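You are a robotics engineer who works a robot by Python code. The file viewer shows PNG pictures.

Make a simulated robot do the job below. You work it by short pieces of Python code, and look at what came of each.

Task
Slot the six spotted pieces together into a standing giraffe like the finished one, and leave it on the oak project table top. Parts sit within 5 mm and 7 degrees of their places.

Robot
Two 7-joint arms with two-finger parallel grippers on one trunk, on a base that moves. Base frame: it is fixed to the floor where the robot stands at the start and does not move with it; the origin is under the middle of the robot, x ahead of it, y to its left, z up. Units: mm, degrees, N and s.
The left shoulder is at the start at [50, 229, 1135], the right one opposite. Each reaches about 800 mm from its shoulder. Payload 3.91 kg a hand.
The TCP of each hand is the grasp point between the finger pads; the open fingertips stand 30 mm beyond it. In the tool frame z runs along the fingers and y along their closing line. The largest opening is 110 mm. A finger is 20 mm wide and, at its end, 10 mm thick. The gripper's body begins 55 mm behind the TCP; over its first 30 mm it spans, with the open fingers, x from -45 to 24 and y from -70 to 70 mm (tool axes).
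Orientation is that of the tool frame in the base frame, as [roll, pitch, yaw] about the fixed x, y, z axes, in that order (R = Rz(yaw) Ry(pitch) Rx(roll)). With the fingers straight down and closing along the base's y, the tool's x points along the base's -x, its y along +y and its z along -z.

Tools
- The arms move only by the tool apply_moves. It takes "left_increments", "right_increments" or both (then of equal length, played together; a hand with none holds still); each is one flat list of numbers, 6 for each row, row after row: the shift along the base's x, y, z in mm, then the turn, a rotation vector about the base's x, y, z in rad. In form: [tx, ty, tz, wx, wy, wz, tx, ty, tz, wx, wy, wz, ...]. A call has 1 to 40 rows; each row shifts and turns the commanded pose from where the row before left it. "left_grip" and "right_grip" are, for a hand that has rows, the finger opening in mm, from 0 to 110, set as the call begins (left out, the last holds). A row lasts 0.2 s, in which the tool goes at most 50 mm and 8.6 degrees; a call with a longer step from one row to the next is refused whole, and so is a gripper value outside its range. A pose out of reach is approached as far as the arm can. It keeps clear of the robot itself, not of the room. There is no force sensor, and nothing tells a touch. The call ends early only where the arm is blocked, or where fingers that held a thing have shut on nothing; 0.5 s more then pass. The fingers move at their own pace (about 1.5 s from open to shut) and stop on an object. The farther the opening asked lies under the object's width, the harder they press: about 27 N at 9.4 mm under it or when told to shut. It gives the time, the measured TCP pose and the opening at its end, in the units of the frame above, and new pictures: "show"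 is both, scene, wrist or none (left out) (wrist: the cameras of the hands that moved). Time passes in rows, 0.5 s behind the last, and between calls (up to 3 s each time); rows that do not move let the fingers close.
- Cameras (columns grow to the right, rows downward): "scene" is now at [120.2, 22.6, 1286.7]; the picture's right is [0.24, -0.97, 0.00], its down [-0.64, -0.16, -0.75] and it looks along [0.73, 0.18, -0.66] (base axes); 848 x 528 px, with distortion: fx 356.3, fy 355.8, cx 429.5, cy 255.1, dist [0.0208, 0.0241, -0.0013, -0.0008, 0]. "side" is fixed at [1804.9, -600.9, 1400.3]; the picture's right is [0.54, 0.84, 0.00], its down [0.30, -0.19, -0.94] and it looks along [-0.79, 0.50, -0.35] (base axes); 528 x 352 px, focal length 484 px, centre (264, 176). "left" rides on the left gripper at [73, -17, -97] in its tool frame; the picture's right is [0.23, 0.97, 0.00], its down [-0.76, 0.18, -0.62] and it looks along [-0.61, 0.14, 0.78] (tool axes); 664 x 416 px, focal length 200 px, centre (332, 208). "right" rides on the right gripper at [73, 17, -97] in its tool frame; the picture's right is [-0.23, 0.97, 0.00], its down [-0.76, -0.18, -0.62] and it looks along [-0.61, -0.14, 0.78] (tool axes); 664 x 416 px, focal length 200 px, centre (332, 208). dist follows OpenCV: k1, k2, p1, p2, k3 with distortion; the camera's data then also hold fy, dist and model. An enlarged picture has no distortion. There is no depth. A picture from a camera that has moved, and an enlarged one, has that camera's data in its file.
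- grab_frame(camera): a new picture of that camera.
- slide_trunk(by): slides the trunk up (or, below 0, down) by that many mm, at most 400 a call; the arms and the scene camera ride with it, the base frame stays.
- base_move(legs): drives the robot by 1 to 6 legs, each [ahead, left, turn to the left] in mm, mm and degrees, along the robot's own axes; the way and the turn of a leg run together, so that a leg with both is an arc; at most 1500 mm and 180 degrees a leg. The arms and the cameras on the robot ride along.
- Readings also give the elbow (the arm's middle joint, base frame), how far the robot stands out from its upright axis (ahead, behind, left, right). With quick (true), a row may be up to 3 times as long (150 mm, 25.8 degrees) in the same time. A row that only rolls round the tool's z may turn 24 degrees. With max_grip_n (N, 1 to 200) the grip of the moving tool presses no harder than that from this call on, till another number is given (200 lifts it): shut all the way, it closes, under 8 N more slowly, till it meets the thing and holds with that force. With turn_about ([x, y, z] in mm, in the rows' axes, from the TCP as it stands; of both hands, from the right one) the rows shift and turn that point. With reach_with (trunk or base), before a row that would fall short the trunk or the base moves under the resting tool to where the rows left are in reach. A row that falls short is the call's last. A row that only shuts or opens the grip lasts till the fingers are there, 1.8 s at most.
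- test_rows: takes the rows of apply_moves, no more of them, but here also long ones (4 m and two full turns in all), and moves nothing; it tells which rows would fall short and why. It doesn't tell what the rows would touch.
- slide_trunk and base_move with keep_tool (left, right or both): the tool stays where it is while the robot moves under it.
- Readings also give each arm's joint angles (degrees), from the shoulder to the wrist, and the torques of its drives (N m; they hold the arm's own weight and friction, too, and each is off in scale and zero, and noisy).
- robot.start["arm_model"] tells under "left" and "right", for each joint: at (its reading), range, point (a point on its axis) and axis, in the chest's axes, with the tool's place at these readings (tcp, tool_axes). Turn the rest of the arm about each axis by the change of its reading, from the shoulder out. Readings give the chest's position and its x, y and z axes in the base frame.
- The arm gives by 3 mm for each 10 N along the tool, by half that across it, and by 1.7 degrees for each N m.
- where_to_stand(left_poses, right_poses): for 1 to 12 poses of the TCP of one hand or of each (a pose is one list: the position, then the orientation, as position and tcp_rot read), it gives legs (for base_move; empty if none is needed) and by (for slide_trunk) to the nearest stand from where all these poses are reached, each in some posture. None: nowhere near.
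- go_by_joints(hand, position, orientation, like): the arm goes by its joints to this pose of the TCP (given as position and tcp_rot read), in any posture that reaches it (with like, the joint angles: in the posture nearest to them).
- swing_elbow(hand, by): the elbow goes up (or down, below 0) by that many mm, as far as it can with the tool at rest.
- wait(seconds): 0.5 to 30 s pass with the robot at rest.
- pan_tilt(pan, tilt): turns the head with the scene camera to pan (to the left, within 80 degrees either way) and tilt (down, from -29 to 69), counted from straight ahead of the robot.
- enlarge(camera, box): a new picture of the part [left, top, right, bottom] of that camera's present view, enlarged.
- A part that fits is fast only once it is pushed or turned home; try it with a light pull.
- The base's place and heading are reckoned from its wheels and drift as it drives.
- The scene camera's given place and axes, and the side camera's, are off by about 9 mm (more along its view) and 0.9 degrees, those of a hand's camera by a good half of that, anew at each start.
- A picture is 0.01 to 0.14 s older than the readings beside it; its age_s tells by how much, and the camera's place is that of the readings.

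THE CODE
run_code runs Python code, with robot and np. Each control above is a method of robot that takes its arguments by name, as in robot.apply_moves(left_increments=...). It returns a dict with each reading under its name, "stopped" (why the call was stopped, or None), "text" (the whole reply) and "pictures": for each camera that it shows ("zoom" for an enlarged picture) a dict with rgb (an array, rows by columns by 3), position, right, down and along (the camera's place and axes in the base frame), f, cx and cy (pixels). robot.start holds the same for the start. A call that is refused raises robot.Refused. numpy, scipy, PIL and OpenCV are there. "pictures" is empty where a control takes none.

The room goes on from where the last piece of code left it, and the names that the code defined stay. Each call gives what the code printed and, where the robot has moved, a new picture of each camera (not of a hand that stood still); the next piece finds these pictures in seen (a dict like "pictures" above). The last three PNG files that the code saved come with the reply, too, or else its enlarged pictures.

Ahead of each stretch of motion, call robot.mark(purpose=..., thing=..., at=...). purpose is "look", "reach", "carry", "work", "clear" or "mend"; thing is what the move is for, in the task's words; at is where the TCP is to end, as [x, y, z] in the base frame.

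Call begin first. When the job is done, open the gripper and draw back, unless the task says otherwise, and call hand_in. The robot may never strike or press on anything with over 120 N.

Request:
begin()

```text
The code runs in /workdir/runs/start0.
clock: 0.0
left_position: [478.9, 244.5, 1115.5]
left_tcp_rot: [-180.0, -0.1, -180.0]
left_opening: 110.3
left_joint angles: [103.3, 45.1, -77.8, 89.5, -80.1, 111.5, -132.7]
left_joint torques: [13.98, -0.14, 6.38, -0.21, 0.13, 0.07, 0.04]
left_elbow: [276.0, 435.6, 1192.7]
right_position: [395.9, -131.6, 1141.7]
right_tcp_rot: [180.0, 0.0, 179.9]
right_opening: 110.1
right_joint angles: [103.4, 34.4, -69.2, 103.4, -71.1, 114.2, -104.8]
right_joint torques: [12.15, 0.29, 5.73, -2.01, 0.1, -0.14, -0.14]
right_elbow: [308.8, -385.8, 1202.9]
trunk travel left (down, up): [-355.0, 148.0]
robot x, y, heading: [-1.4, 0.9, -0.0]
stands out: [527.0, 295.0, 503.0, 456.0]
chest position: [0.7, 0.6, 1134.6]
chest axes: [[1.0, 0.0, 0.0], [0.0, 1.0, 0.0], [0.0, 0.0, 1.0]]
head pan, tilt: [13.9, 41.4]
at 0 s; pictures: scene, right, left, side
```

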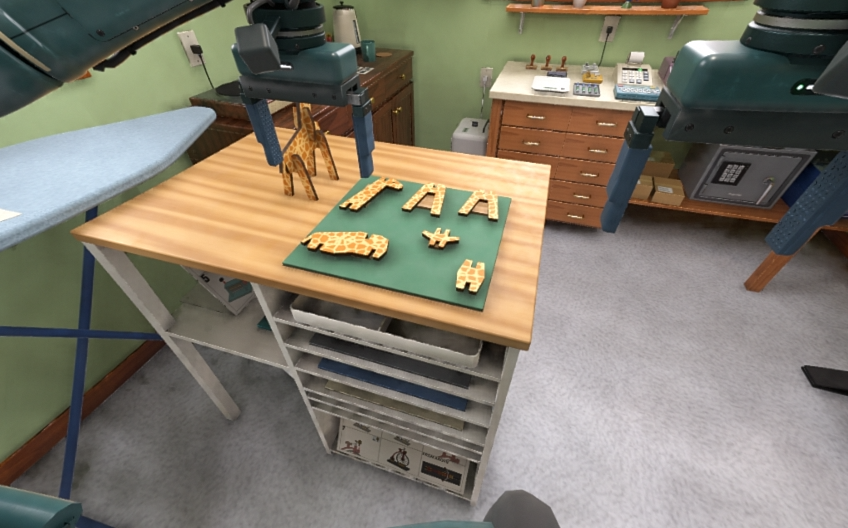

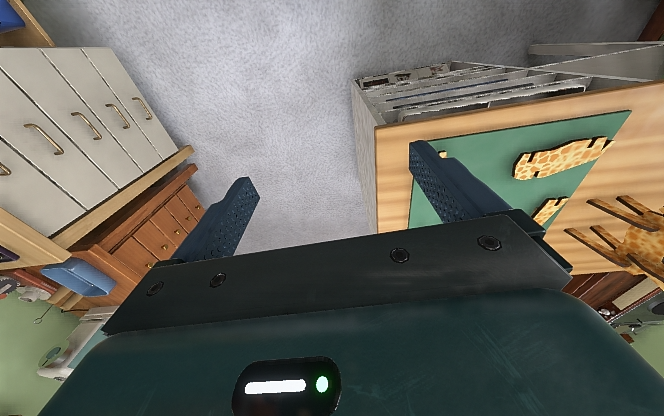

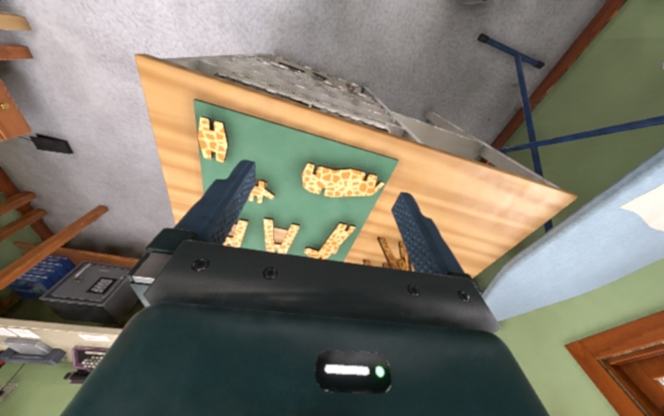

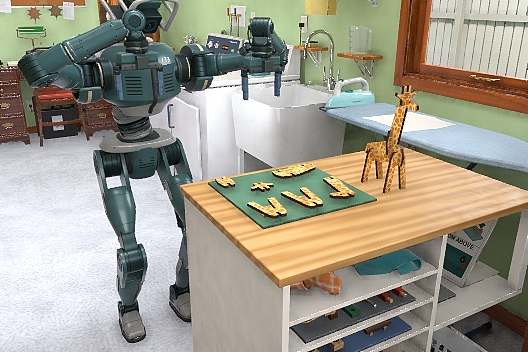

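```python
import os, json
print(os.getcwd(), os.listdir('.'))
print(robot.start.keys())
print(robot.start['arm_model'])
for k,v in robot.start['pictures'].items(): print(k,{a:b for a,b in v.items() if a!='rgb'})
Z={}
r=robot.enlarge(camera='scene',box=[270,150,530,320]);Z['s0']=r['pictures']['zoom']
print(r['text']); print({a:b for a,b in Z['s0'].items() if a!='rgb'},Z['s0']['rgb'].shape)
r=robot.enlarge(camera='side',box=[330,75,450,200]);Z['d0']=r['pictures']['zoom']
r=robot.enlarge(camera='side',box=[200,140,380,240]);Z['d1']=r['pictures']['zoom']
```

```text
/workdir/runs/start0 ['now.json', '.link', '.new', '.mark', '.shown', 'printed.txt', 'pics']
dict_keys(['stopped', 'text', 'clock', 'left_position', 'left_tcp_rot', 'left_opening', 'left_joint angles', 'left_joint torques', 'left_elbow', 'right_position', 'right_tcp_rot', 'right_opening', 'right_joint angles', 'right_joint torques', 'right_elbow', 'trunk travel left (down, up)', 'robot x, y, heading', 'stands out', 'chest position', 'chest axes', 'head pan, tilt', 'pictures', 'arm_model'])
{'left': {'at': [103.31, 45.1, -77.78, 89.48, -80.12, 111.5, -132.67], 'range': [[-66.0, 170.0], [-23.0, 147.0], [-147.0, 147.0], [2.0, 144.0], [-164.0, 164.0], [-115.0, 115.0], [-172.0, 172.0]], 'point': [[50.0, 164.6, 0.0], [50.0, 229.0, 0.0], [113.9, 294.9, 15.1], [275.4, 434.8, 57.7], [349.7, 383.5, 96.1], [478.4, 244.1, 170.9], [478.4, 244.0, 115.9]], 'axis': [[0.0, -1.0, 0.0], [-0.2302, 0.0, 0.9732], [-0.6869, -0.7084, -0.1625], [0.3709, -0.1494, -0.9166], [-0.6312, 0.6834, -0.3668], [0.7348, 0.6783, -0.0005], [0.0001, 0.0006, 1.0]], 'slides': [False, False, False, False, False, False, False], 'tcp': [478.4, 244.0, -19.1], 'tool_axes': [[-1.0, -0.0007, 0.0001], [-0.0007, 1.0, -0.0006], [-0.0001, -0.0006, -1.0]]}, 'right':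 {'at': [103.4, 34.36, -69.2, 103.35, -71.13, 114.25, -104.78], 'range': [[-66.0, 170.0], [-23.0, 147.0], [-147.0, 147.0], [2.0, 144.0], [-164.0, 164.0], [-115.0, 115.0], [-172.0, 172.0]], 'point': [[50.0, -164.6, 0.0], [50.0, -229.0, 0.0], [124.7, -281.5, 17.8], [307.6, -388.5, 68.7], [347.6, -311.3, 114.0], [395.3, -131.6, 197.8], [395.3, -131.6, 142.8]], 'axis': [[0.0, -1.0, 0.0], [0.2317, 0.0, -0.9728], [0.8031, -0.5643, 0.1913], [-0.4116, -0.2932, 0.8629], [0.2338, 0.8812, 0.4109], [-0.9666, 0.2561, 0.0007], [-0.0006, 0.0004, -1.0]], 'slides': [False, False, False, False, False, False, False], 'tcp': [395.2, -131.5, 7.8], 'tool_axes': [[-1.0, 0.0011, 0.0006], [0.0011, 1.0, 0.0004], [-0.0006, 0.0004, -1.0]]}}
scene {'position': array([ 120.2,   22.6, 1286.7]), 'right': array([ 0.241 , -0.9705,  0.    ]), 'down': array([-0.6417, -0.1594, -0.7502]), 'along': array([ 0.7281,  0.1808, -0.6612]), 'f': 356.3, 'cx': 429.5, 'cy': 255.1, 'fy': 355.8, 'dist': array([ 0.0208,  0.0241, -0.0013, -0.0008,  0.    ]), 'model': 'radial', 'age_s': 0.116}
right {'position': array([ 322.4, -113.4, 1241.6]), 'right': array([ 0.2281,  0.9736, -0.    ]), 'down': array([ 0.7614, -0.1783,  0.6233]), 'along': array([ 0.6069, -0.1422, -0.782 ]), 'f': 199.5, 'cx': 332.0, 'cy': 208.0, 'age_s': 0.102}
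left {'position': array([ 403.9,  226.3, 1213.2]), 'right': array([-2.260e-01,  9.741e-01,  5.000e-04]), 'down': array([0.7625, 0.1767, 0.6223]), 'along': array([ 0.6062,  0.1411, -0.7827]), 'f': 199.5, 'cx': 332.0, 'cy': 208.0, 'age_s': 0.094}
side {'position': array([1804.9, -600.9, 1400.3]), 'right': array([0.5362, 0.8441, 0.    ]), 'down': array([ 0.2989, -0.1899, -0.9352]), 'along': array([-0.7894,  0.5015, -0.3541]), 'f': 483.6, 'cx': 264.0, 'cy': 176.0, 'age_s': 0.102}
3.10 times; it has an f, cx and cy of its own
{'position': array([ 120.2,   22.6, 1286.7]), 'right': array([ 0.241 , -0.9705,  0.    ]), 'down': array([-0.6417, -0.1594, -0.7502]), 'along': array([ 0.7281,  0.1808, -0.6612]), 'f': 1105.0, 'cx': 514.1, 'cy': 325.2, 'age_s': 0.116} (527, 848, 3)
at 0 s; pictures: 002_zoom.png, 003_zoom.png, 004_zoom.png
```

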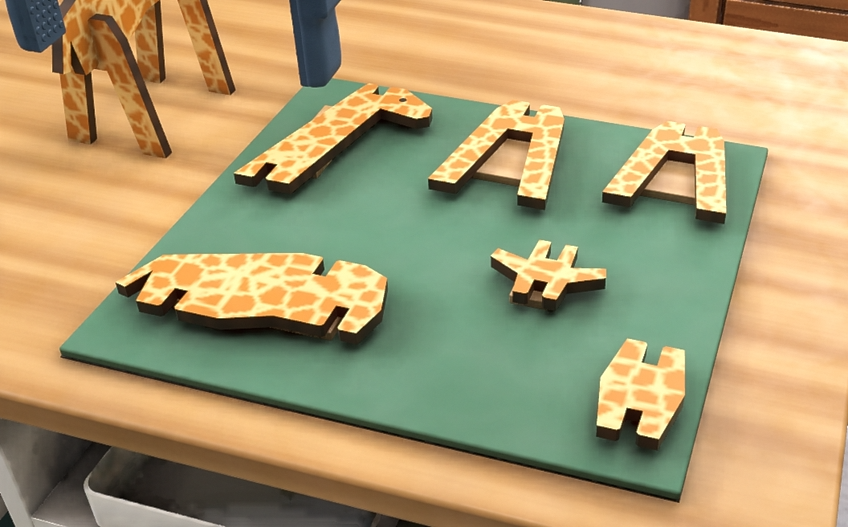

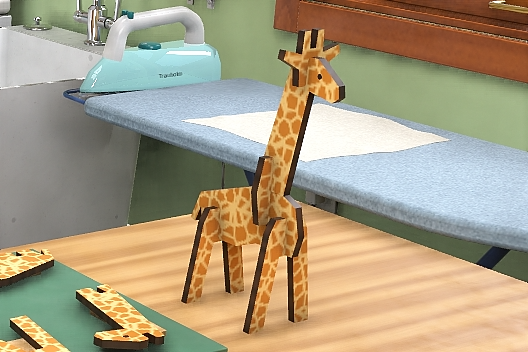

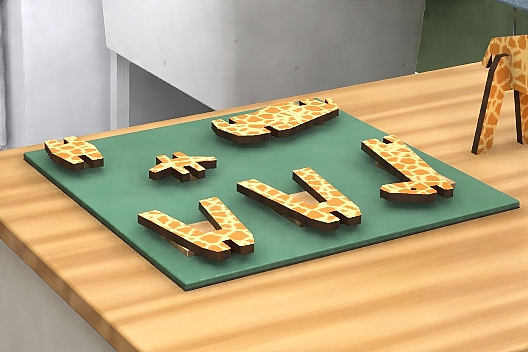

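```python
from PIL import Image, ImageDraw
import cv2
def zoom(cam,cx,cy,w):
    h=w*(528/848 if cam=='scene' else 352/528 if cam=='side' else 416/664)
    r=robot.enlarge(camera=cam,box=[cx-w/2,cy-h/2,cx+w/2,cy+h/2]);return r['pictures']['zoom']
Z['body']=zoom('scene',347,243,130)
Z['legs']=zoom('scene',450,205,130)
Z['neck']=zoom('scene',375,195,130)
for k in ['body','legs','neck']: print(k,Z[k]['f'],Z[k]['cx'],Z[k]['cy'],Z[k]['rgb'].shape)
```

```text
body 2316.1 957.7 341.9 (527, 848, 3)
legs 2320.8 290.6 589.3 (527, 848, 3)
neck 2318.4 777.1 653.4 (527, 848, 3)
at 0 s; pictures: 005_zoom.png, 006_zoom.png, 007_zoom.png
```

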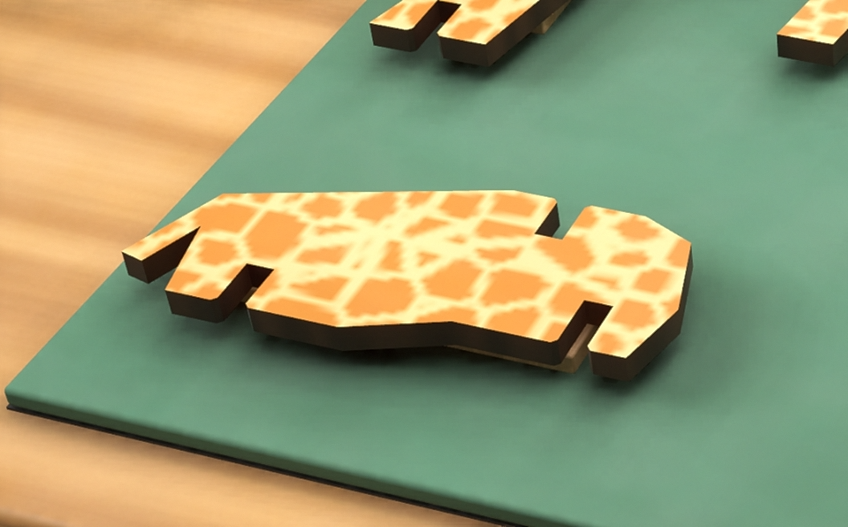

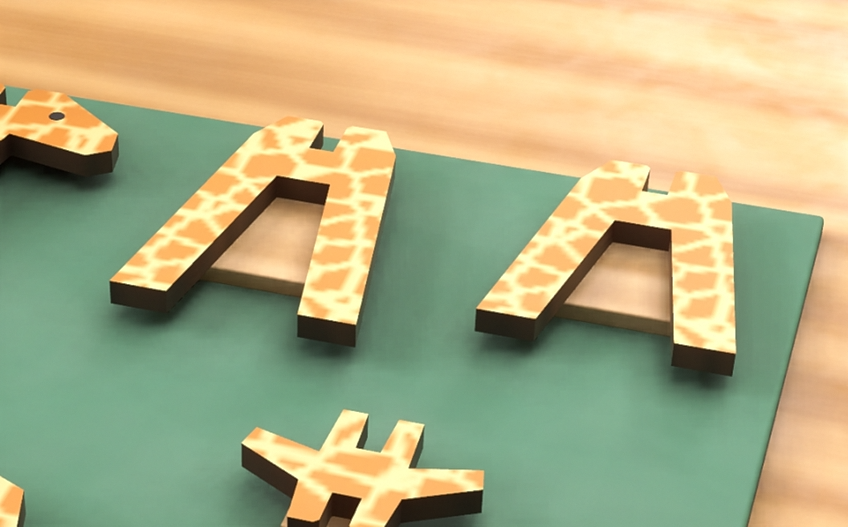

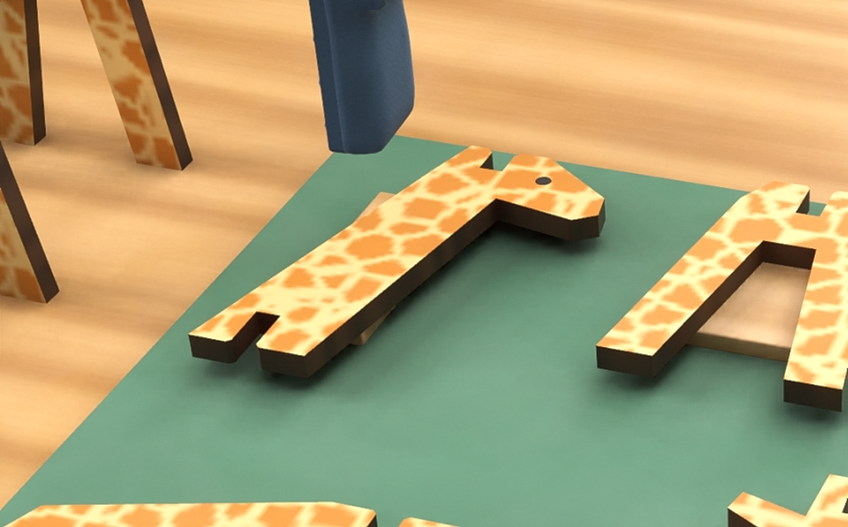

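```python
Z['small']=zoom('scene',455,260,130)
Z['gir']=zoom('scene',310,155,160)
Z['gir_side']=zoom('side',392,165,90)
```

```text
at 0 s; pictures: 008_zoom.png, 009_zoom.png, 010_zoom.png
```

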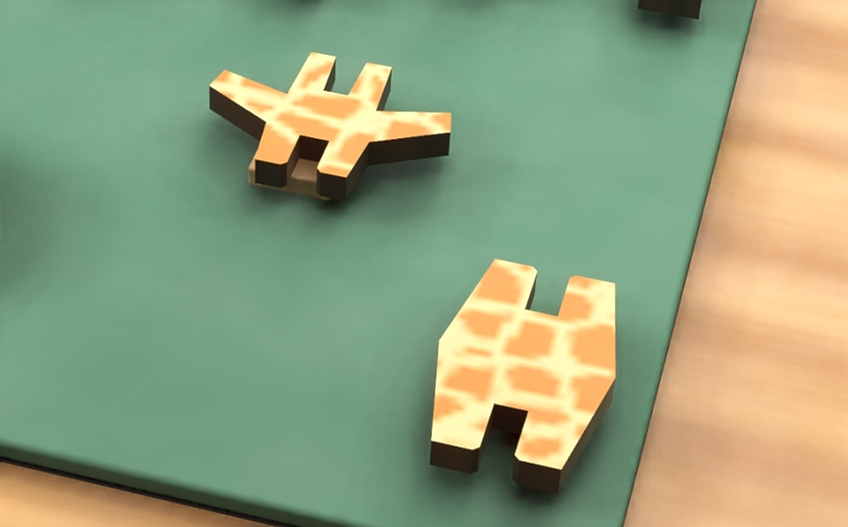

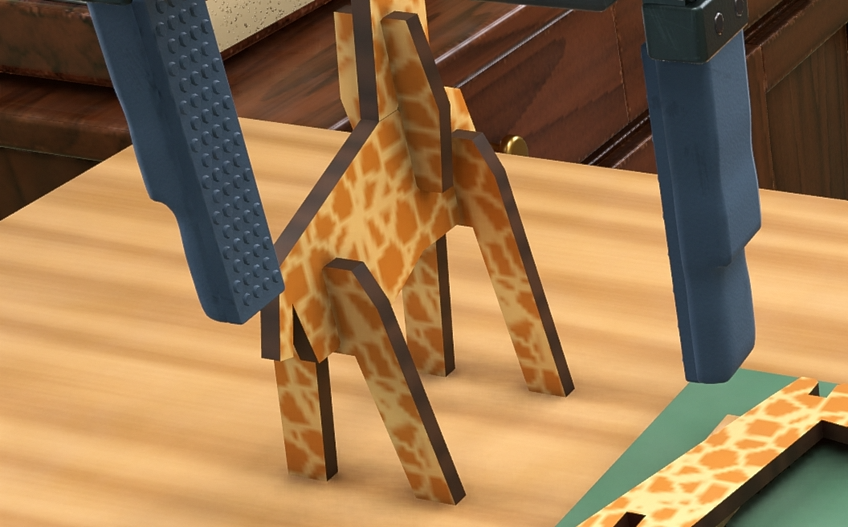

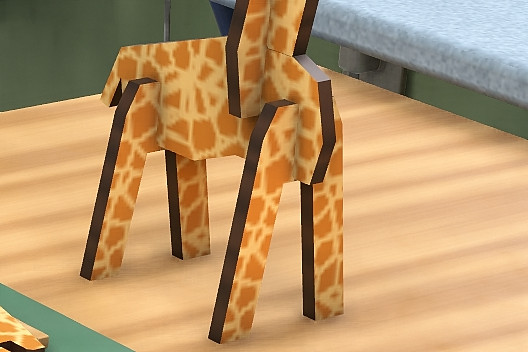

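```python
Z['gir_side2']=zoom('side',400,110,88)
Z['L1']=zoom('left',300,180,240)
Z['R1']=zoom('right',580,200,168)
```

```text
at 0 s; pictures: 011_zoom.png, 012_zoom.png, 013_zoom.png
```

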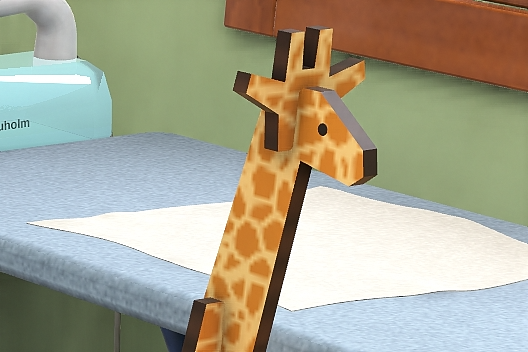

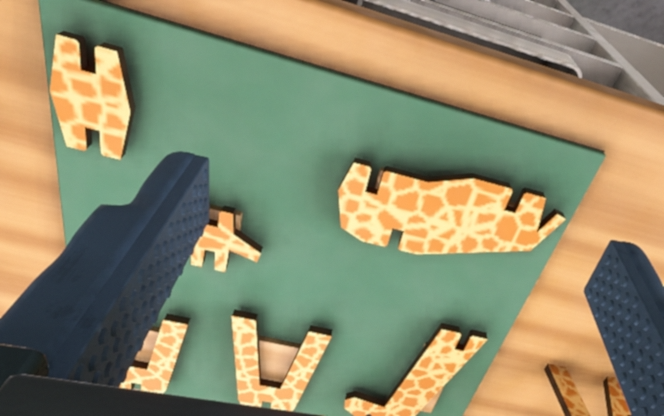

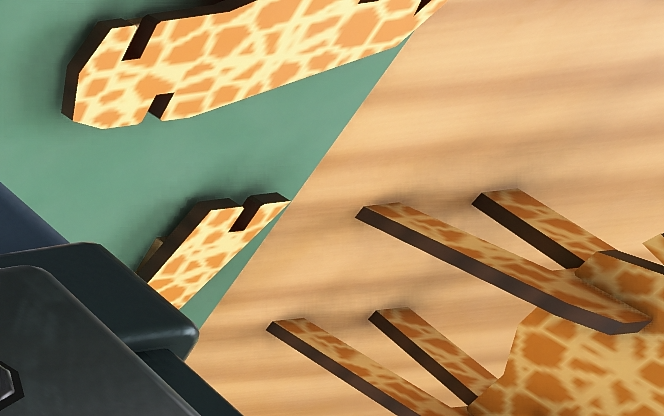

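```python
from scipy.spatial.transform import Rotation as Rot
from scipy.optimize import least_squares
np.set_printoptions(precision=2,suppress=True,linewidth=160)
def camR(c):
    R=np.array([c['right'],c['down'],c['along']],float).T
    U,S,Vt=np.linalg.svd(R);return U@Vt
def ray(c,uv):
    uv=np.array(uv,float).reshape(-1,2)
    if 'dist' in c:
        K=np.array([[c['f'],0,c['cx']],[0,c['fy'],c['cy']],[0,0,1]])
        xy=cv2.undistortPoints(uv.reshape(-1,1,2),K,np.array(c['dist'])).reshape(-1,2)
    else: xy=(uv-[c['cx'],c['cy']])/c['f']
    d=np.c_[xy,np.ones(len(xy))]@camR(c).T
    return d/np.linalg.norm(d,axis=1,keepdims=True)
def proj(c,P):
    P=np.array(P,float).reshape(-1,3)
    q=(P-c['position'])@camR(c); x=q[:,0]/q[:,2];y=q[:,1]/q[:,2]
    if 'dist' in c:
        k1,k2,p1,p2,k3=c['dist'];r2=x*x+y*y;s=1+k1*r2+k2*r2*r2
        x,y=x*s+2*p1*x*y+p2*(r2+2*x*x),y*s+p1*(r2+2*y*y)+2*p2*x*y
        return np.c_[x*c['f']+c['cx'],y*c['fy']+c['cy']]
    return np.c_[x*c['f']+c['cx'],y*c['f']+c['cy']]
def onz(c,uv,z):
    d=ray(c,uv);t=(z-c['position'][2])/d[:,2];return c['position']+d*t[:,None]
def tri(*obs):
    A=np.zeros((3,3));b=np.zeros(3)
    for c,uv in obs:
        d=ray(c,uv)[0];M=np.eye(3)-np.outer(d,d);A+=M;b+=M@c['position']
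    p=np.linalg.solve(A,b)
    e=[np.linalg.norm(np.cross(p-c['position'],ray(c,uv)[0])) for c,uv in obs]
    return p,np.array(e)
S0=robot.start['pictures']
print('mat NR',tri((Z['s0'],(681,494)),(Z['d1'],(23,154)),(S0['left'],(195,99))))
print('mat FR',tri((Z['s0'],(767,148)),(Z['d1'],(185,285))))
print('mat NL',tri((Z['s0'],(61,349)),(Z['L1'],(604,154)),(S0['right'],(631,111))))
print('table NR',tri((S0['scene'],(531,343)),(S0['side'],(180,185)),(S0['left'],(135,55)),(S0['right'],(376,127))))
print('table NL',tri((S0['scene'],(71,232)),(S0['left'],(577,197))))
print('table FR',tri((S0['scene'],(551,165)),(S0['side'],(277,278))))
print('tail',tri((Z['body'],(122,252)),(Z['L1'],(565,218))))
print('chest',tri((Z['body'],(691,242)),(Z['L1'],(340,226)),(Z['R1'],(73,122))))
print('leg',tri((Z['legs'],(736,354)),(Z['d1'],(138,213))))
print('gir foot',tri((Z['gir'],(566,396)),(Z['gir_side'],(220,344)),(Z['R1'],(272,322))))
```

```text
mat NR (array([511.  ,  20.21, 838.67]), array([9.28, 8.27, 7.57]))
mat FR (array([855.37,   4.96, 834.75]), array([5.31, 5.31]))
mat NL (array([537.46, 403.17, 837.41]), array([7.85, 9.69, 4.03]))
table NR (array([466.74, -57.37, 831.99]), array([ 7.92,  6.92, 11.39,  6.46]))
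table NL (array([554.94, 933.73, 783.73]), array([4.88, 4.88]))
table FR (array([1061.52,  -88.5 ,  825.68]), array([6.46, 6.46]))
tail (array([596.25, 395.85, 839.67]), array([8.33, 8.33]))
chest (array([627.75, 223.73, 858.97]), array([9.61, 9.02, 1.53]))
leg (array([736.5 ,  26.52, 854.23]), array([4.6, 4.6]))
gir foot (array([855.48, 440.88, 829.9 ]), array([7.55, 3.5 , 8.79]))
at 0 s; pictures: none, as the robot has not moved
```

```python
Z['sd_a']=zoom('side',285,202,88)
Z['sd_b']=zoom('side',315,180,88)
Z['sd_c']=zoom('side',250,190,88)
def up(c,k=2,name='v.png'):
    im=Image.fromarray(c['rgb']);im=im.resize((im.width*k,im.height*k),Image.BICUBIC);im.save(name)
up(Z['sd_a'],2,'a.png');up(Z['sd_b'],2,'b.png');up(Z['sd_c'],2,'c.png')
for k in ['sd_a','sd_b','sd_c','L1','R1']: print(k,Z[k]['f'],Z[k]['cx'],Z[k]['cy'],Z[k]['rgb'].shape,Z[k]['position'])
```

```text
sd_a 2901.3 138.0 20.0 (352, 528, 3) [1804.9 -600.9 1400.3]
sd_b 2901.3 -42.0 152.0 (352, 528, 3) [1804.9 -600.9 1400.3]
sd_c 2901.3 348.0 92.0 (352, 528, 3) [1804.9 -600.9 1400.3]
L1 551.8 420.5 285.4 (416, 664, 3) [ 403.9  226.3 1213.2]
R1 788.5 -648.2 239.6 (416, 664, 3) [ 322.4 -113.4 1241.6]
at 0 s; pictures: a.png, b.png, c.png
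```

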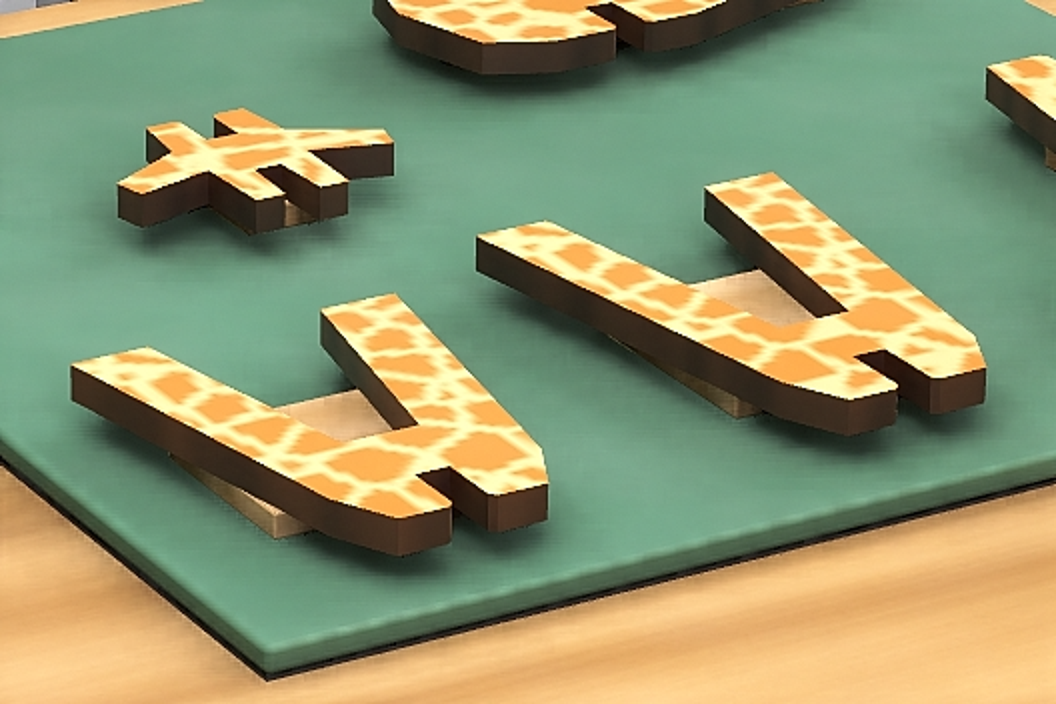

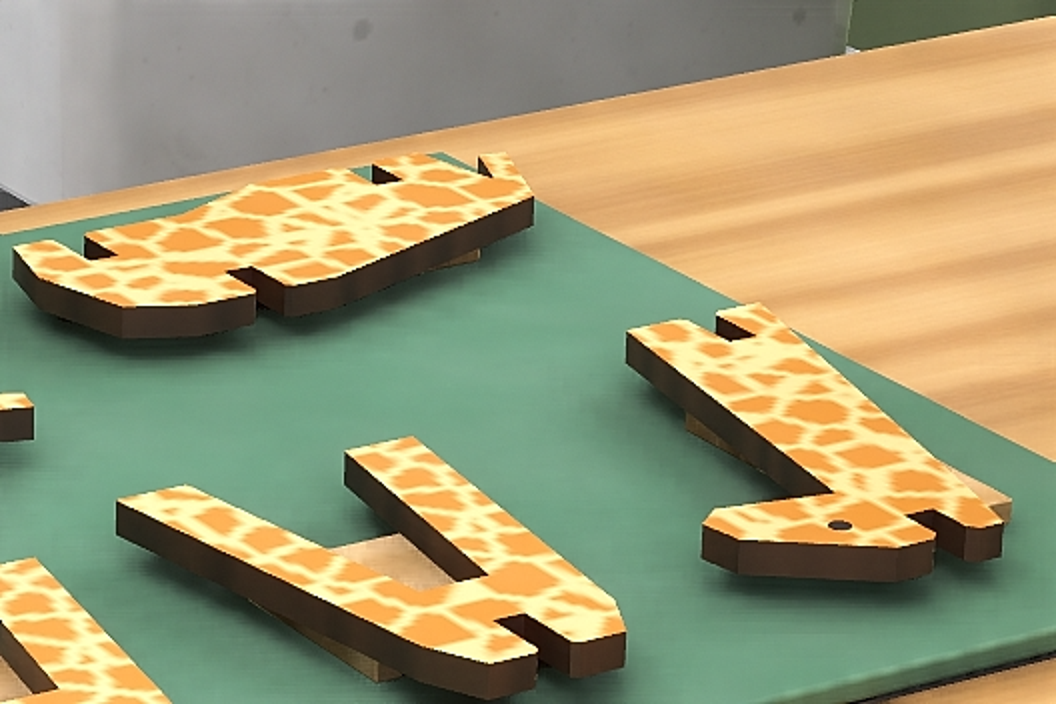

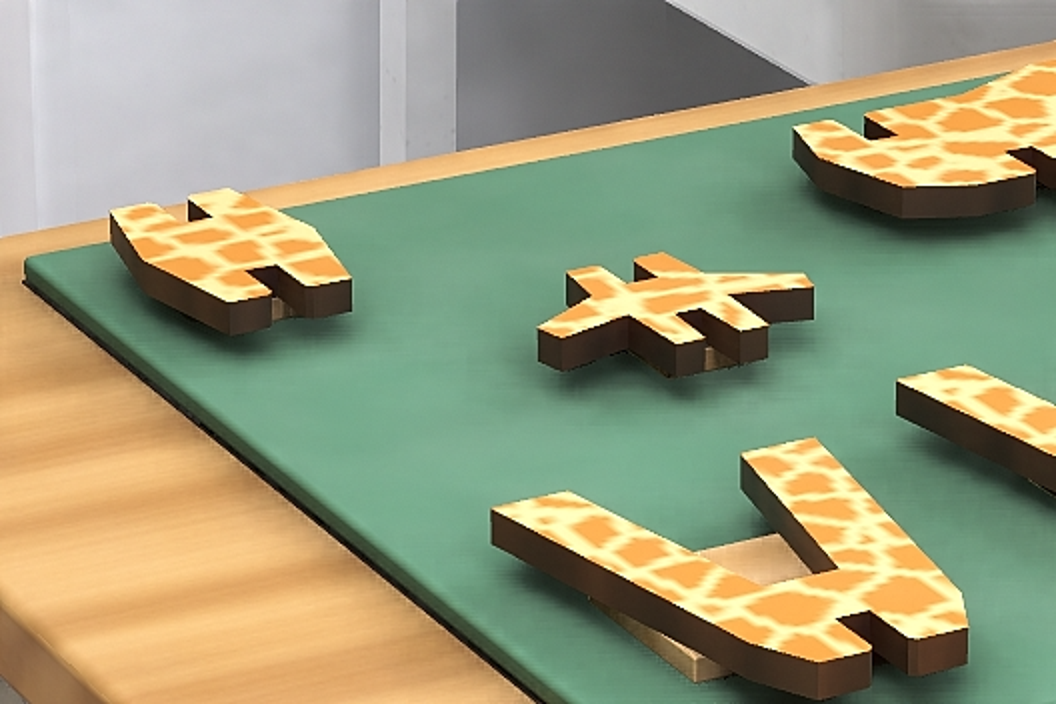

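```python
Z['L_body']=zoom('left',350,180,110)
Z['L_con']=zoom('left',235,152,170)
Z['L_leg']=zoom('left',292,228,140)
```

```text
at 0 s; pictures: 017_zoom.png, 018_zoom.png, 019_zoom.png
```

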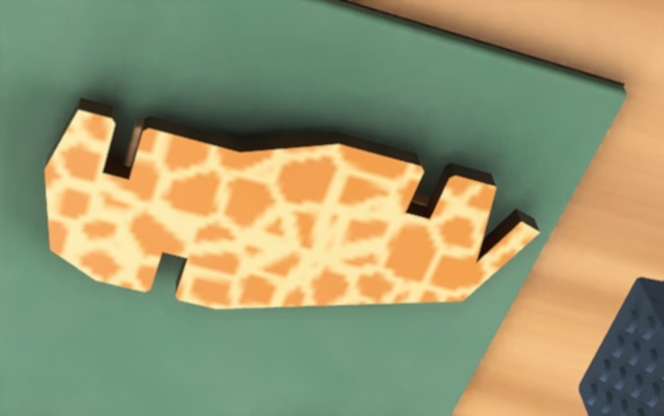

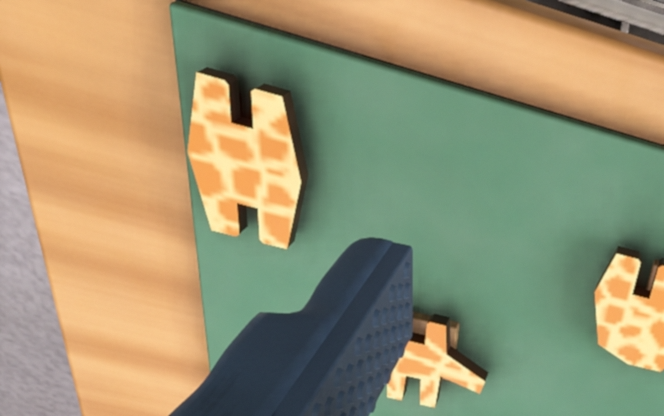

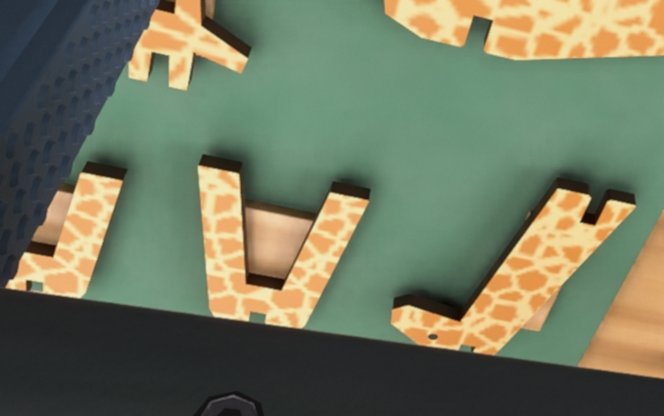

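```python
from scipy.ndimage import map_coordinates, gaussian_filter, gaussian_filter1d
PX={
'body':('body',[(222,194),(515,191),(553,198),(557,203),(535,234),(563,239),(584,208),(592,205),(645,216),(691,242),(680,308),(627,359),(591,351),(587,346),(612,306),(583,301),(558,339),(550,342),(450,321),(338,326),(249,308),(246,303),(274,269),(247,264),(219,297),(211,299),(166,290),(200,226),(140,260),(122,252)]),
'legF':('legs',[(110,281),(253,134),(289,115),(320,119),(323,123),(308,148),(334,151),(346,128),(353,125),(386,130),(395,151),(356,324),(298,316),(329,184),(277,176),(167,290)]),
'legR':('legs',[(475,309),(580,180),(611,160),(645,163),(649,168),(643,190),(669,194),(677,173),(683,170),(718,175),(732,201),(736,354),(673,344),(670,229),(614,221),(535,319)]),
'neck':('neck',[(189,334),(322,245),(470,145),(489,147),(492,151),(477,167),(503,171),(517,155),(524,153),(551,157),(604,198),(599,215),(572,221),(497,198),(305,356),(260,349),(257,344),(281,316),(256,311),(232,339),(224,341)]),
'ears':('small',[(255,159),(266,122),(209,86),(223,70),(287,94),(312,52),(336,55),(323,90),(354,95),(366,63),(392,66),(378,110),(451,113),(450,133),(369,142),(348,177),(321,173),(317,168),(328,141),(300,136),(287,162),(279,164)]),
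'con':('small',[(431,441),(439,341),(495,259),(532,265),(537,271),(526,309),(559,316),(569,279),(577,275),(615,282),(615,377),(561,470),(519,462),(514,455),(528,411),(494,404),(480,447),(471,450)]),
}
def lin(rgb): return (rgb.astype(float)/255)**1.0
def edge_pts(img,a,b,rng=4,step=2.0,trim=2.5,sign=None,minc=0.04):
    # img: 2-D measure; returns subpixel edge points near segment a-b; normal n = left of direction
    a=np.array(a,float);b=np.array(b,float);L=np.linalg.norm(b-a)
    if L<2*trim+1: return np.zeros((0,2)),np.zeros(0)
    t=(b-a)/L;n=np.array([-t[1],t[0]])
    s=np.linspace(trim,L-trim,max(2,int((L-2*trim)/step)+1));o=np.arange(-rng-1,rng+1.01,0.25)
    P=a+s[:,None,None]*t+o[None,:,None]*n
    v=sum(map_coordinates(img,[P[...,1]+k*t[1],P[...,0]+k*t[0]],order=1,mode='nearest') for k in(-1,0,1))/3
    g=gaussian_filter1d(v,3,axis=1,order=1)*4
    g=np.abs(g) if sign is None else g*sign
    g[:,:4]=0;g[:,-4:]=0
    i=g.argmax(1);m=g.max(1);ok=(m>minc)&(i>4)&(i<len(o)-5)
    r=np.arange(len(s));ii=np.clip(i,1,len(o)-2)
    den=g[r,ii-1]-2*g[r,ii]+g[r,ii+1];d=np.where(np.abs(den)>1e-9,0.5*(g[r,ii-1]-g[r,ii+1])/np.where(den==0,1,den),0)
    Q=a+s[:,None]*t+(o[ii]+d*0.25)[:,None]*n
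    ok&=(Q[:,0]>2)&(Q[:,1]>2)&(Q[:,0]<img.shape[1]-3)&(Q[:,1]<img.shape[0]-3)
    return Q[ok],m[ok]
def area(p): p=np.array(p,float);return 0.5*np.sum(p[:,0]*np.roll(p[:,1],-1)-p[:,1]*np.roll(p[:,0],-1))
def refine_poly(c,pts):
    img=lin(c['rgb'])[...,0];pts=np.array(pts,float);N=len(pts);sg=1 if area(pts)>0 else -1
    lines=[]
    for i in range(N):
        a,b=pts[i],pts[(i+1)%N]
        Q,m=edge_pts(img,a,b,rng=3,step=1,trim=3,sign=sg)
        if len(Q)>=6:
            vx,vy,x0,y0=cv2.fitLine(Q.astype(np.float32),cv2.DIST_HUBER,0.3,0.01,0.01).ravel();lines.append((np.array([x0,y0]),np.array([vx,vy])))
        else: lines.append(((a+b)/2,(b-a)/np.linalg.norm(b-a)))
    out=[]
    for i in range(N):
        A=np.eye(2)*0.002;bb=pts[i]*0.002
        for p,t in (lines[i-1],lines[i]):
            n=np.array([-t[1],t[0]]);A=A+np.outer(n,n);bb=bb+n*(n@p)
        out.append(np.linalg.solve(A,bb))
    return np.array(out)
PR={k:refine_poly(Z[v[0]],v[1]) for k,v in PX.items()}
for k in PR: print(k,np.abs(PR[k]-np.array(PX[k][1])).max(1).round(1))
# manual correspondences in other views: (view, piece, vertex index, uv)
h=lambda u,v:((u+.5)/2-.5,(v+.5)/2-.5)
OB=[('sd_a','legR',11,h(71,363)),('sd_a','legR',12,h(147,347)),('sd_a','legR',15,h(321,308)),('sd_a','legR',0,h(395,292)),('sd_a','legR',9,h(398,518)),('sd_a','legR',2,h(548,484)),('sd_a','legR',14,h(418,425)),
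('sd_a','legF',11,h(476,235)),('sd_a','legF',12,h(547,220)),('sd_a','legF',15,h(704,186)),('sd_a','legF',0,h(773,171)),('sd_a','legF',9,h(848,400)),('sd_a','legF',2,h(986,367)),
('sd_b','neck',14,h(626,330)),('sd_b','neck',0,h(759,302)),('sd_b','neck',13,h(836,492)),('sd_b','neck',11,h(701,524)),('sd_b','body',11,h(13,247)),('sd_b','body',0,h(534,195)),('sd_b','body',9,h(123,307)),('sd_b','body',28,h(478,156)),
('sd_c','con',11,h(110,211)),('sd_c','con',9,h(229,303)),('sd_c','con',2,h(352,278)),('sd_c','con',0,h(230,187)),('sd_c','ears',13,h(538,327)),('sd_c','ears',3,h(815,286)),
('L_body','body',11,(79,109)),('L_body','body',10,(45,168)),('L_body','body',9,(51,250)),('L_body','body',0,(464,300)),('L_body','body',29,(540,232)),('L_body','body',26,(495,186)),('L_body','body',15,(129,179)),
('L_con','con',11,(196,71)),('L_con','con',0,(284,97)),('L_con','con',2,(288,249)),('L_con','con',9,(211,231)),('L_con','ears',3,(479,394)),
('L_leg','legF',11,(198,165)),('L_leg','legF',12,(240,172)),('L_leg','legF',15,(330,192)),('L_leg','legF',0,(368,199)),('L_leg','legR',0,(123,179)),('L_leg','neck',0,(635,205)),('L_leg','neck',14,(558,188)),('L_leg','neck',13,(461,321)),
('R1','body',9,(73,122)),('R1','body',10,(79,75)),('R1','body',11,(110,28)),('R1','body',14,(121,61)),('R1','body',15,(141,58)),('R1','body',4,(175,92)),('R1','neck',14,(210,210)),('R1','neck',0,(290,201)),('R1','neck',17,(228,232)),
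]
def camof(k):
    p=Z[k]['position']
    return min(S0,key=lambda n:np.linalg.norm(S0[n]['position']-p))
def corr(c,d):
    R=camR(c);R2=R@Rot.from_rotvec(np.radians(d[3:6])).as_matrix()
    o=dict(c);o['position']=c['position']+R@d[:3];o['right'],o['down'],o['along']=R2.T
    o['cx']=c['cx']-0.5;o['cy']=c['cy']-0.5
    return o
CN=['scene','side','left','right']
EXTRA=[[(S0['scene'],'scene',(531,343)),(S0['side'],'side',(180,185)),(S0['left'],'left',(135,55)),(S0['right'],'right',(376,127))]]
def res(x,ret=False):
    D={n:x[6*i:6*i+6] for i,n in enumerate(CN)};zt=x[24]
    W={k:onz(corr(Z[PX[k][0]],D['scene']),PR[k],zt) for k in PR}
    r=[]
    for v,p,i,uv in OB: r+=list((proj(corr(Z[v],D[camof(v)]),W[p][i])[0]-uv)/0.8)
    for n in CN:
        s=1 if n in('scene','side') else .55
        r+=list(D[n]/(np.array([5,5,7,.52,.52,.52])*s))
    return (D,zt,W) if ret else np.array(r)
x0=np.zeros(25);x0[24]=855
sol=least_squares(res,x0,loss='soft_l1');D,ZT,W=res(sol.x,True)
print(D,ZT);print(res(sol.x).round(1))
print(np.sqrt(np.diag(np.linalg.inv(sol.jac.T@sol.jac))))
```

```text
body [0.9 2.7 0.4 0.7 0.9 1.3 0.6 0.4 0.6 0.5 2.1 1.5 0.5 0.4 0.6 1.3 0.7 0.2 1.3 0.9 0.3 0.8 0.4 0.9 2.1 1.5 1.9 0.2 1.  1.6]
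legF [1.4 1.5 1.5 0.  0.4 0.9 1.3 0.6 0.  0.  2.4 0.5 2.  0.5 0.7 1.6]
legR [0.9 3.1 0.  0.  0.3 1.2 0.7 0.  0.  0.  1.4 0.5 1.2 0.8 1.2 0.4]
neck [1.9 1.3 0.4 0.9 0.4 2.1 1.4 3.4 2.  1.6 0.3 1.2 1.4 1.3 1.3 1.7 1.3 1.  0.1 1.  0.3]
ears [1.2 0.3 0.9 1.1 0.5 1.3 1.1 0.1 6.3 1.1 0.5 2.5 0.7 1.2 0.3 1.9 1.1 0.9 0.7 1.4 0.5 0.3]
con [0.8 1.2 0.8 1.2 0.1 1.4 1.7 0.4 0.3 0.8 0.3 0.7 2.4 0.3 0.4 0.8 0.7 1.4]
{'scene': array([-0.21, -2.68, -5.37,  0.7 ,  0.7 ,  0.12]), 'side': array([-1.15,  3.71,  0.3 ,  0.36,  0.42,  0.12]), 'left': array([ 0.51, -3.03, -5.69, -0.11,  0.57,  0.31]), 'right': array([ 1.16,  2.5 ,  5.67, -0.07,  0.25, -0.08])} 862.7503691833907
[-0.5  0.3  0.5 -0.4 -0.5  0.5 -0.2  0.3 -0.1  1.3 -0.4 -1.7  1.  -0.5 -0.2  0.3 -0.2  0.1  0.2  0.1 -0.1  0.4  2.5 -0.  -1.2  0.6 -0.4 -0.1  0.2 -0.  -0.4
  0.   0.5 -0.8  0.2 -0.   0.4  0.2  0.2 -0.3 -0.1 -0.5  0.1 -0.5  0.6 -0.6  0.4  0.1 -0.5  0.8 -0.6 -0.  -0.   0.1 -0.6  0.1 -0.3  1.1 -0.8 -1.1 -2.1  0.5
  0.3 -0.7  1.8  0.2  0.4  0.4  1.   0.7 -1.9 -1.3 -0.5 -0.2  1.5 -1.3  0.9 -0.9  0.2 -0.4 -0.9  1.4  0.2 -0.3  1.5  1.2  0.4  1.5  1.6 -0.3 -0.8 -0.6 -1.5
  0.1 -0.3 -1.1  0.2 -1.5  1.8  1.2  0.1  0.3 -1.3  0.8 -1.   0.8  0.9 -0.2  1.  -0.7 -0.8  0.  -0.  -0.5 -0.8  1.3  1.3  0.2 -0.2  0.7  0.   0.7  0.8  0.2
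  0.2 -1.1 -1.5 -0.4  2.   1.1  0.4  0.9  1.5 -0.2  0.9 -0.3]
[2.53 3.04 4.74 0.09 0.2  0.12 4.43 4.61 6.56 0.09 0.17 0.09 2.28 2.89 4.47 0.17 0.23 0.16 2.42 3.15 5.08 0.24 0.26 0.23 4.23]
at 0 s; pictures: none, as the robot has not moved
```

```python
SL={'body':[(3,4,5,6),(13,14,15,16),(21,22,23,24)],'legF':[(4,5,6,7)],'legR':[(4,5,6,7)],'neck':[(4,5,6,7),(16,17,18,19)],'ears':[(17,18,19,20)],'con':[(4,5,6,7),(13,14,15,16)]}
def frame2(k,P):
    P=P[:,:2]
    if k in('legF','legR'): u=P[11]-P[0];o=(P[11]+P[0])/2
    elif k=='con': u=(P[11]-P[0])+(P[9]-P[2])+(P[10]-P[1]);o=(P[11]+P[0])/2
    elif k=='ears': u=(P[12]-P[3])+(P[13]-P[2]);o=(P[15]+P[0])/2
    elif k=='neck': u=P[14]-P[0];o=(P[17]+P[18])/2
    else:
        v=(P[14]-P[13])+(P[15]-P[16])+(P[22]-P[21])+(P[23]-P[24])+(P[3]-P[4])+(P[6]-P[5]);u=np.array([v[1],-v[0]]);o=(P[14]+P[15])/2
    u=u/np.linalg.norm(u);v=np.array([-u[1],u[0]])
    return o,u,v
for k in W:
    o,u,v=frame2(k,W[k]);q=(W[k][:,:2]-o)@np.array([u,v]).T
    print(k,o,'up angle',np.degrees(np.arctan2(v[1],v[0])).round(2));print(' '.join('%d:(%.1f,%.1f)'%(i,a,b) for i,(a,b) in enumerate(q)))
def ortho(c,z,x0,x1,y0,y1,s):
    X,Y=np.meshgrid(np.arange(x1,x0,-s),np.arange(y1,y0,-s),indexing='ij')
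    uv=proj(c,np.c_[X.ravel(),Y.ravel(),np.full(X.size,z)]).astype(np.float32)
    return cv2.remap(c['rgb'],uv[:,0].reshape(X.shape),uv[:,1].reshape(X.shape),cv2.INTER_CUBIC)
im=ortho(corr(S0['scene'],D['scene']),838,300,1150,-200,1100,1).copy()
for x in range(300,1151,100): cv2.line(im,(0,1150-x),(1300,1150-x),(0,0,255),1);cv2.putText(im,str(x),(2,1150-x-2),0,0.5,(255,0,0))
for y in range(-200,1101,100): cv2.line(im,(1100-y,0),(1100-y,850),(0,0,255),1);cv2.putText(im,str(y),(1100-y+2,12),0,0.5,(255,0,0))
Image.fromarray(im).save('a.png')
c=corr(Z['legs'],D['scene'])
for t in (9,10,11): print(t,proj(c,W['legF'][[0,11,12]]-[0,0,t]).ravel(),proj(c,W['legR'][[0,11,12]]-[0,0,t]).ravel())
Z['sd_rob']=zoom('side',170,180,500);up(Z['sd_rob'],2,'b.png')
Z['sd_hand']=zoom('side',255,60,140);up(Z['sd_hand'],2,'c.png')
```

```text
body [596.6  239.78] up angle -3.54
0:(-130.8,14.2) 1:(-47.0,42.3) 2:(-33.5,42.3) 3:(-31.5,40.5) 4:(-31.5,24.4) 5:(-22.4,24.2) 6:(-22.4,40.2) 7:(-20.6,42.3) 8:(-2.9,42.3) 9:(15.1,34.2) 10:(23.1,4.1) 11:(17.1,-20.0) 12:(6.5,-20.1) 13:(4.5,-18.5) 14:(4.5,-0.0) 15:(-4.5,0.0) 16:(-4.5,-18.4) 17:(-6.0,-20.1) 18:(-36.9,-20.0) 19:(-66.8,-32.0) 20:(-95.1,-32.0) 21:(-97.3,-30.1) 22:(-97.3,-14.0) 23:(-106.3,-14.0) 24:(-106.3,-30.7) 25:(-107.9,-32.1) 26:(-122.9,-32.0) 27:(-128.8,-2.3) 28:(-136.7,-22.0) 29:(-144.9,-20.0)
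legF [741.75 187.6 ] up angle -3.79
0:(-43.1,0.0) 1:(-27.0,108.7) 2:(-17.8,125.1) 3:(-6.5,125.8) 4:(-4.4,123.0) 5:(-4.5,104.7) 6:(4.6,104.6) 7:(4.7,122.5) 8:(6.4,125.2) 9:(19.0,125.4) 10:(26.9,110.2) 11:(43.1,-0.0) 12:(22.9,-0.0) 13:(10.0,82.2) 14:(-9.9,82.2) 15:(-22.9,-0.1)
legR [754.95  65.2 ] up angle -3.73
0:(-43.1,0.0) 1:(-27.4,89.3) 2:(-18.8,108.2) 3:(-6.6,109.8) 4:(-4.5,106.6) 5:(-4.3,90.6) 6:(5.4,90.7) 7:(5.6,106.4) 8:(7.3,109.1) 9:(19.9,109.5) 10:(27.1,94.1) 11:(43.1,0.0) 12:(22.9,-0.1) 13:(10.1,68.1) 14:(-9.8,68.3) 15:(-22.9,-0.1)
neck [736.52 344.68] up angle -3.91
0:(-20.1,-20.0) 1:(-2.8,47.2) 2:(19.0,130.7) 3:(27.2,130.7) 4:(29.2,128.5) 5:(29.2,115.7) 6:(38.2,115.7) 7:(38.2,127.7) 8:(40.5,130.4) 9:(51.5,130.9) 10:(81.7,108.8) 11:(83.9,96.5) 12:(75.8,90.3) 13:(43.9,96.4) 14:(23.2,-20.0) 15:(6.7,-20.0) 16:(4.6,-17.8) 17:(4.5,0.0) 18:(-4.5,-0.0) 19:(-4.4,-18.5) 20:(-6.1,-20.1)
ears [635.22 129.46] up angle -3.81
0:(-14.1,0.0) 1:(-16.0,18.0) 2:(-38.1,30.1) 3:(-36.0,39.4) 4:(-14.0,33.4) 5:(-13.0,56.4) 6:(-4.9,56.4) 7:(-3.8,38.4) 8:(4.0,38.4) 9:(5.0,56.4) 10:(13.2,56.5) 11:(14.1,33.4) 12:(36.2,39.5) 13:(38.2,30.1) 14:(16.1,18.1) 15:(14.1,-0.0) 16:(6.2,-0.0) 17:(4.5,1.8) 18:(4.6,15.0) 19:(-4.5,15.1) 20:(-4.5,1.4) 21:(-6.3,-0.1)
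con [533.57  55.45] up angle -3.81
0:(-17.1,0.0) 1:(-24.1,37.3) 2:(-17.0,74.5) 3:(-6.0,74.4) 4:(-4.6,72.8) 5:(-4.5,56.4) 6:(4.6,56.4) 7:(4.6,72.0) 8:(6.4,74.4) 9:(17.1,74.4) 10:(24.1,37.3) 11:(17.1,-0.0) 12:(5.7,-0.0) 13:(4.5,1.4) 14:(4.6,18.1) 15:(-4.5,18.1) 16:(-4.5,1.3) 17:(-6.0,-0.0)
9 [109.78 302.82 355.01 347.19 296.46 336.67] [473.57 330.7  731.9  376.3  670.18 365.54]
10 [109.91 305.3  354.94 349.69 296.44 339.17] [473.39 333.19 731.5  378.81 669.83 368.05]
11 [110.04 307.78 354.86 352.19 296.41 341.66] [473.22 335.68 731.1  381.32 669.49 370.55]
Traceback (most recent call last):
  File "code9", line 26, in <module>
    Z['sd_rob']=zoom('side',170,180,500);up(Z['sd_rob'],2,'b.png')
                ~~~~^^^^^^^^^^^^^^^^^^^^
  File "code2", line 6, in zoom
    r=robot.enlarge(camera=cam,box=[cx-w/2,cy-h/2,cx+w/2,cy+h/2]);return r['pictures']['zoom']
Refused: -80.0 is not a number from 0 to 528
at 0 s; pictures: a.png
```

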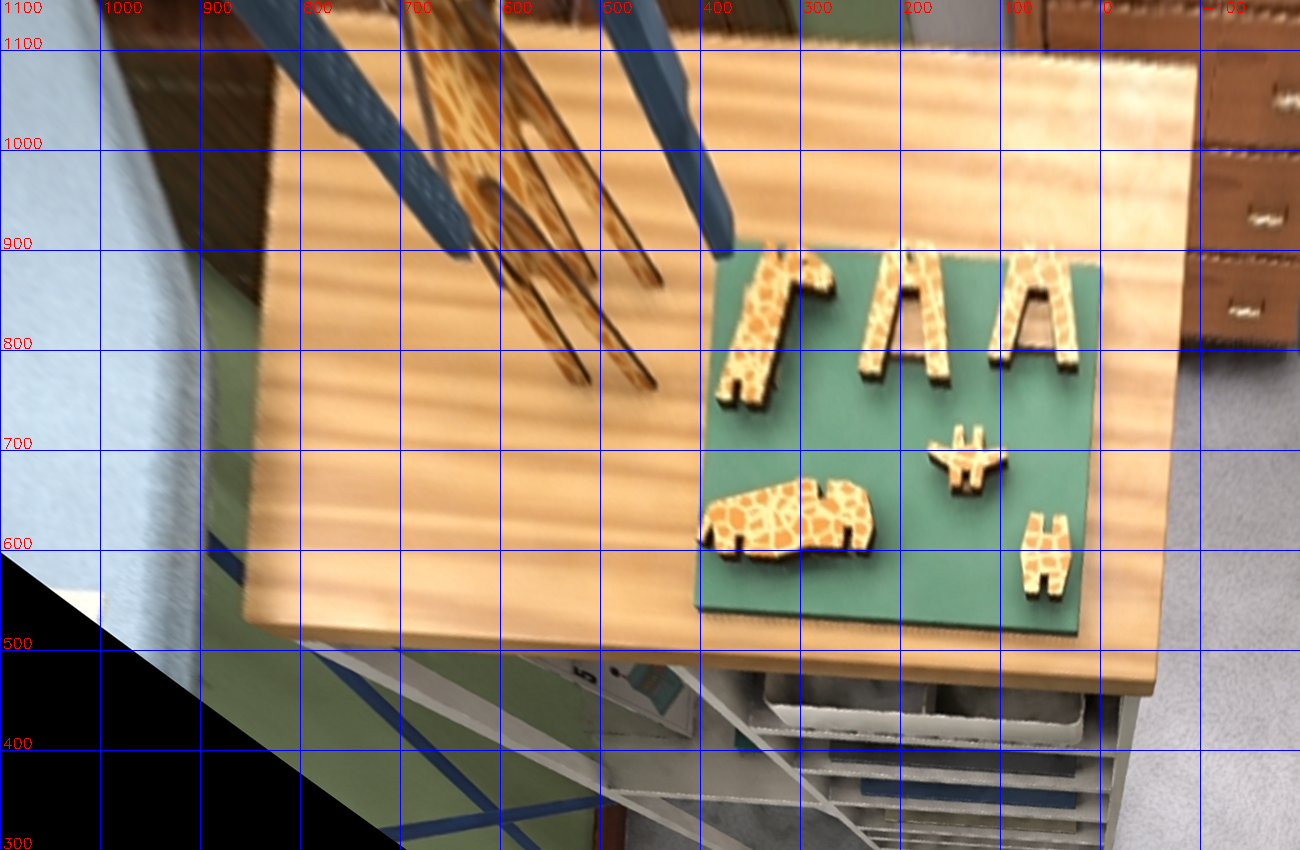

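```python
r=robot.enlarge(camera='side',box=[20,110,370,350]);Z['sd_rob']=r['pictures']['zoom'];up(Z['sd_rob'],2,'a.png')
Z['sd_hand']=zoom('side',255,60,140);up(Z['sd_hand'],2,'b.png')
Z['L_iron']=zoom('left',540,150,240);up(Z['L_iron'],1,'c.png')
```

```text
at 0 s; pictures: a.png, b.png, c.png
```

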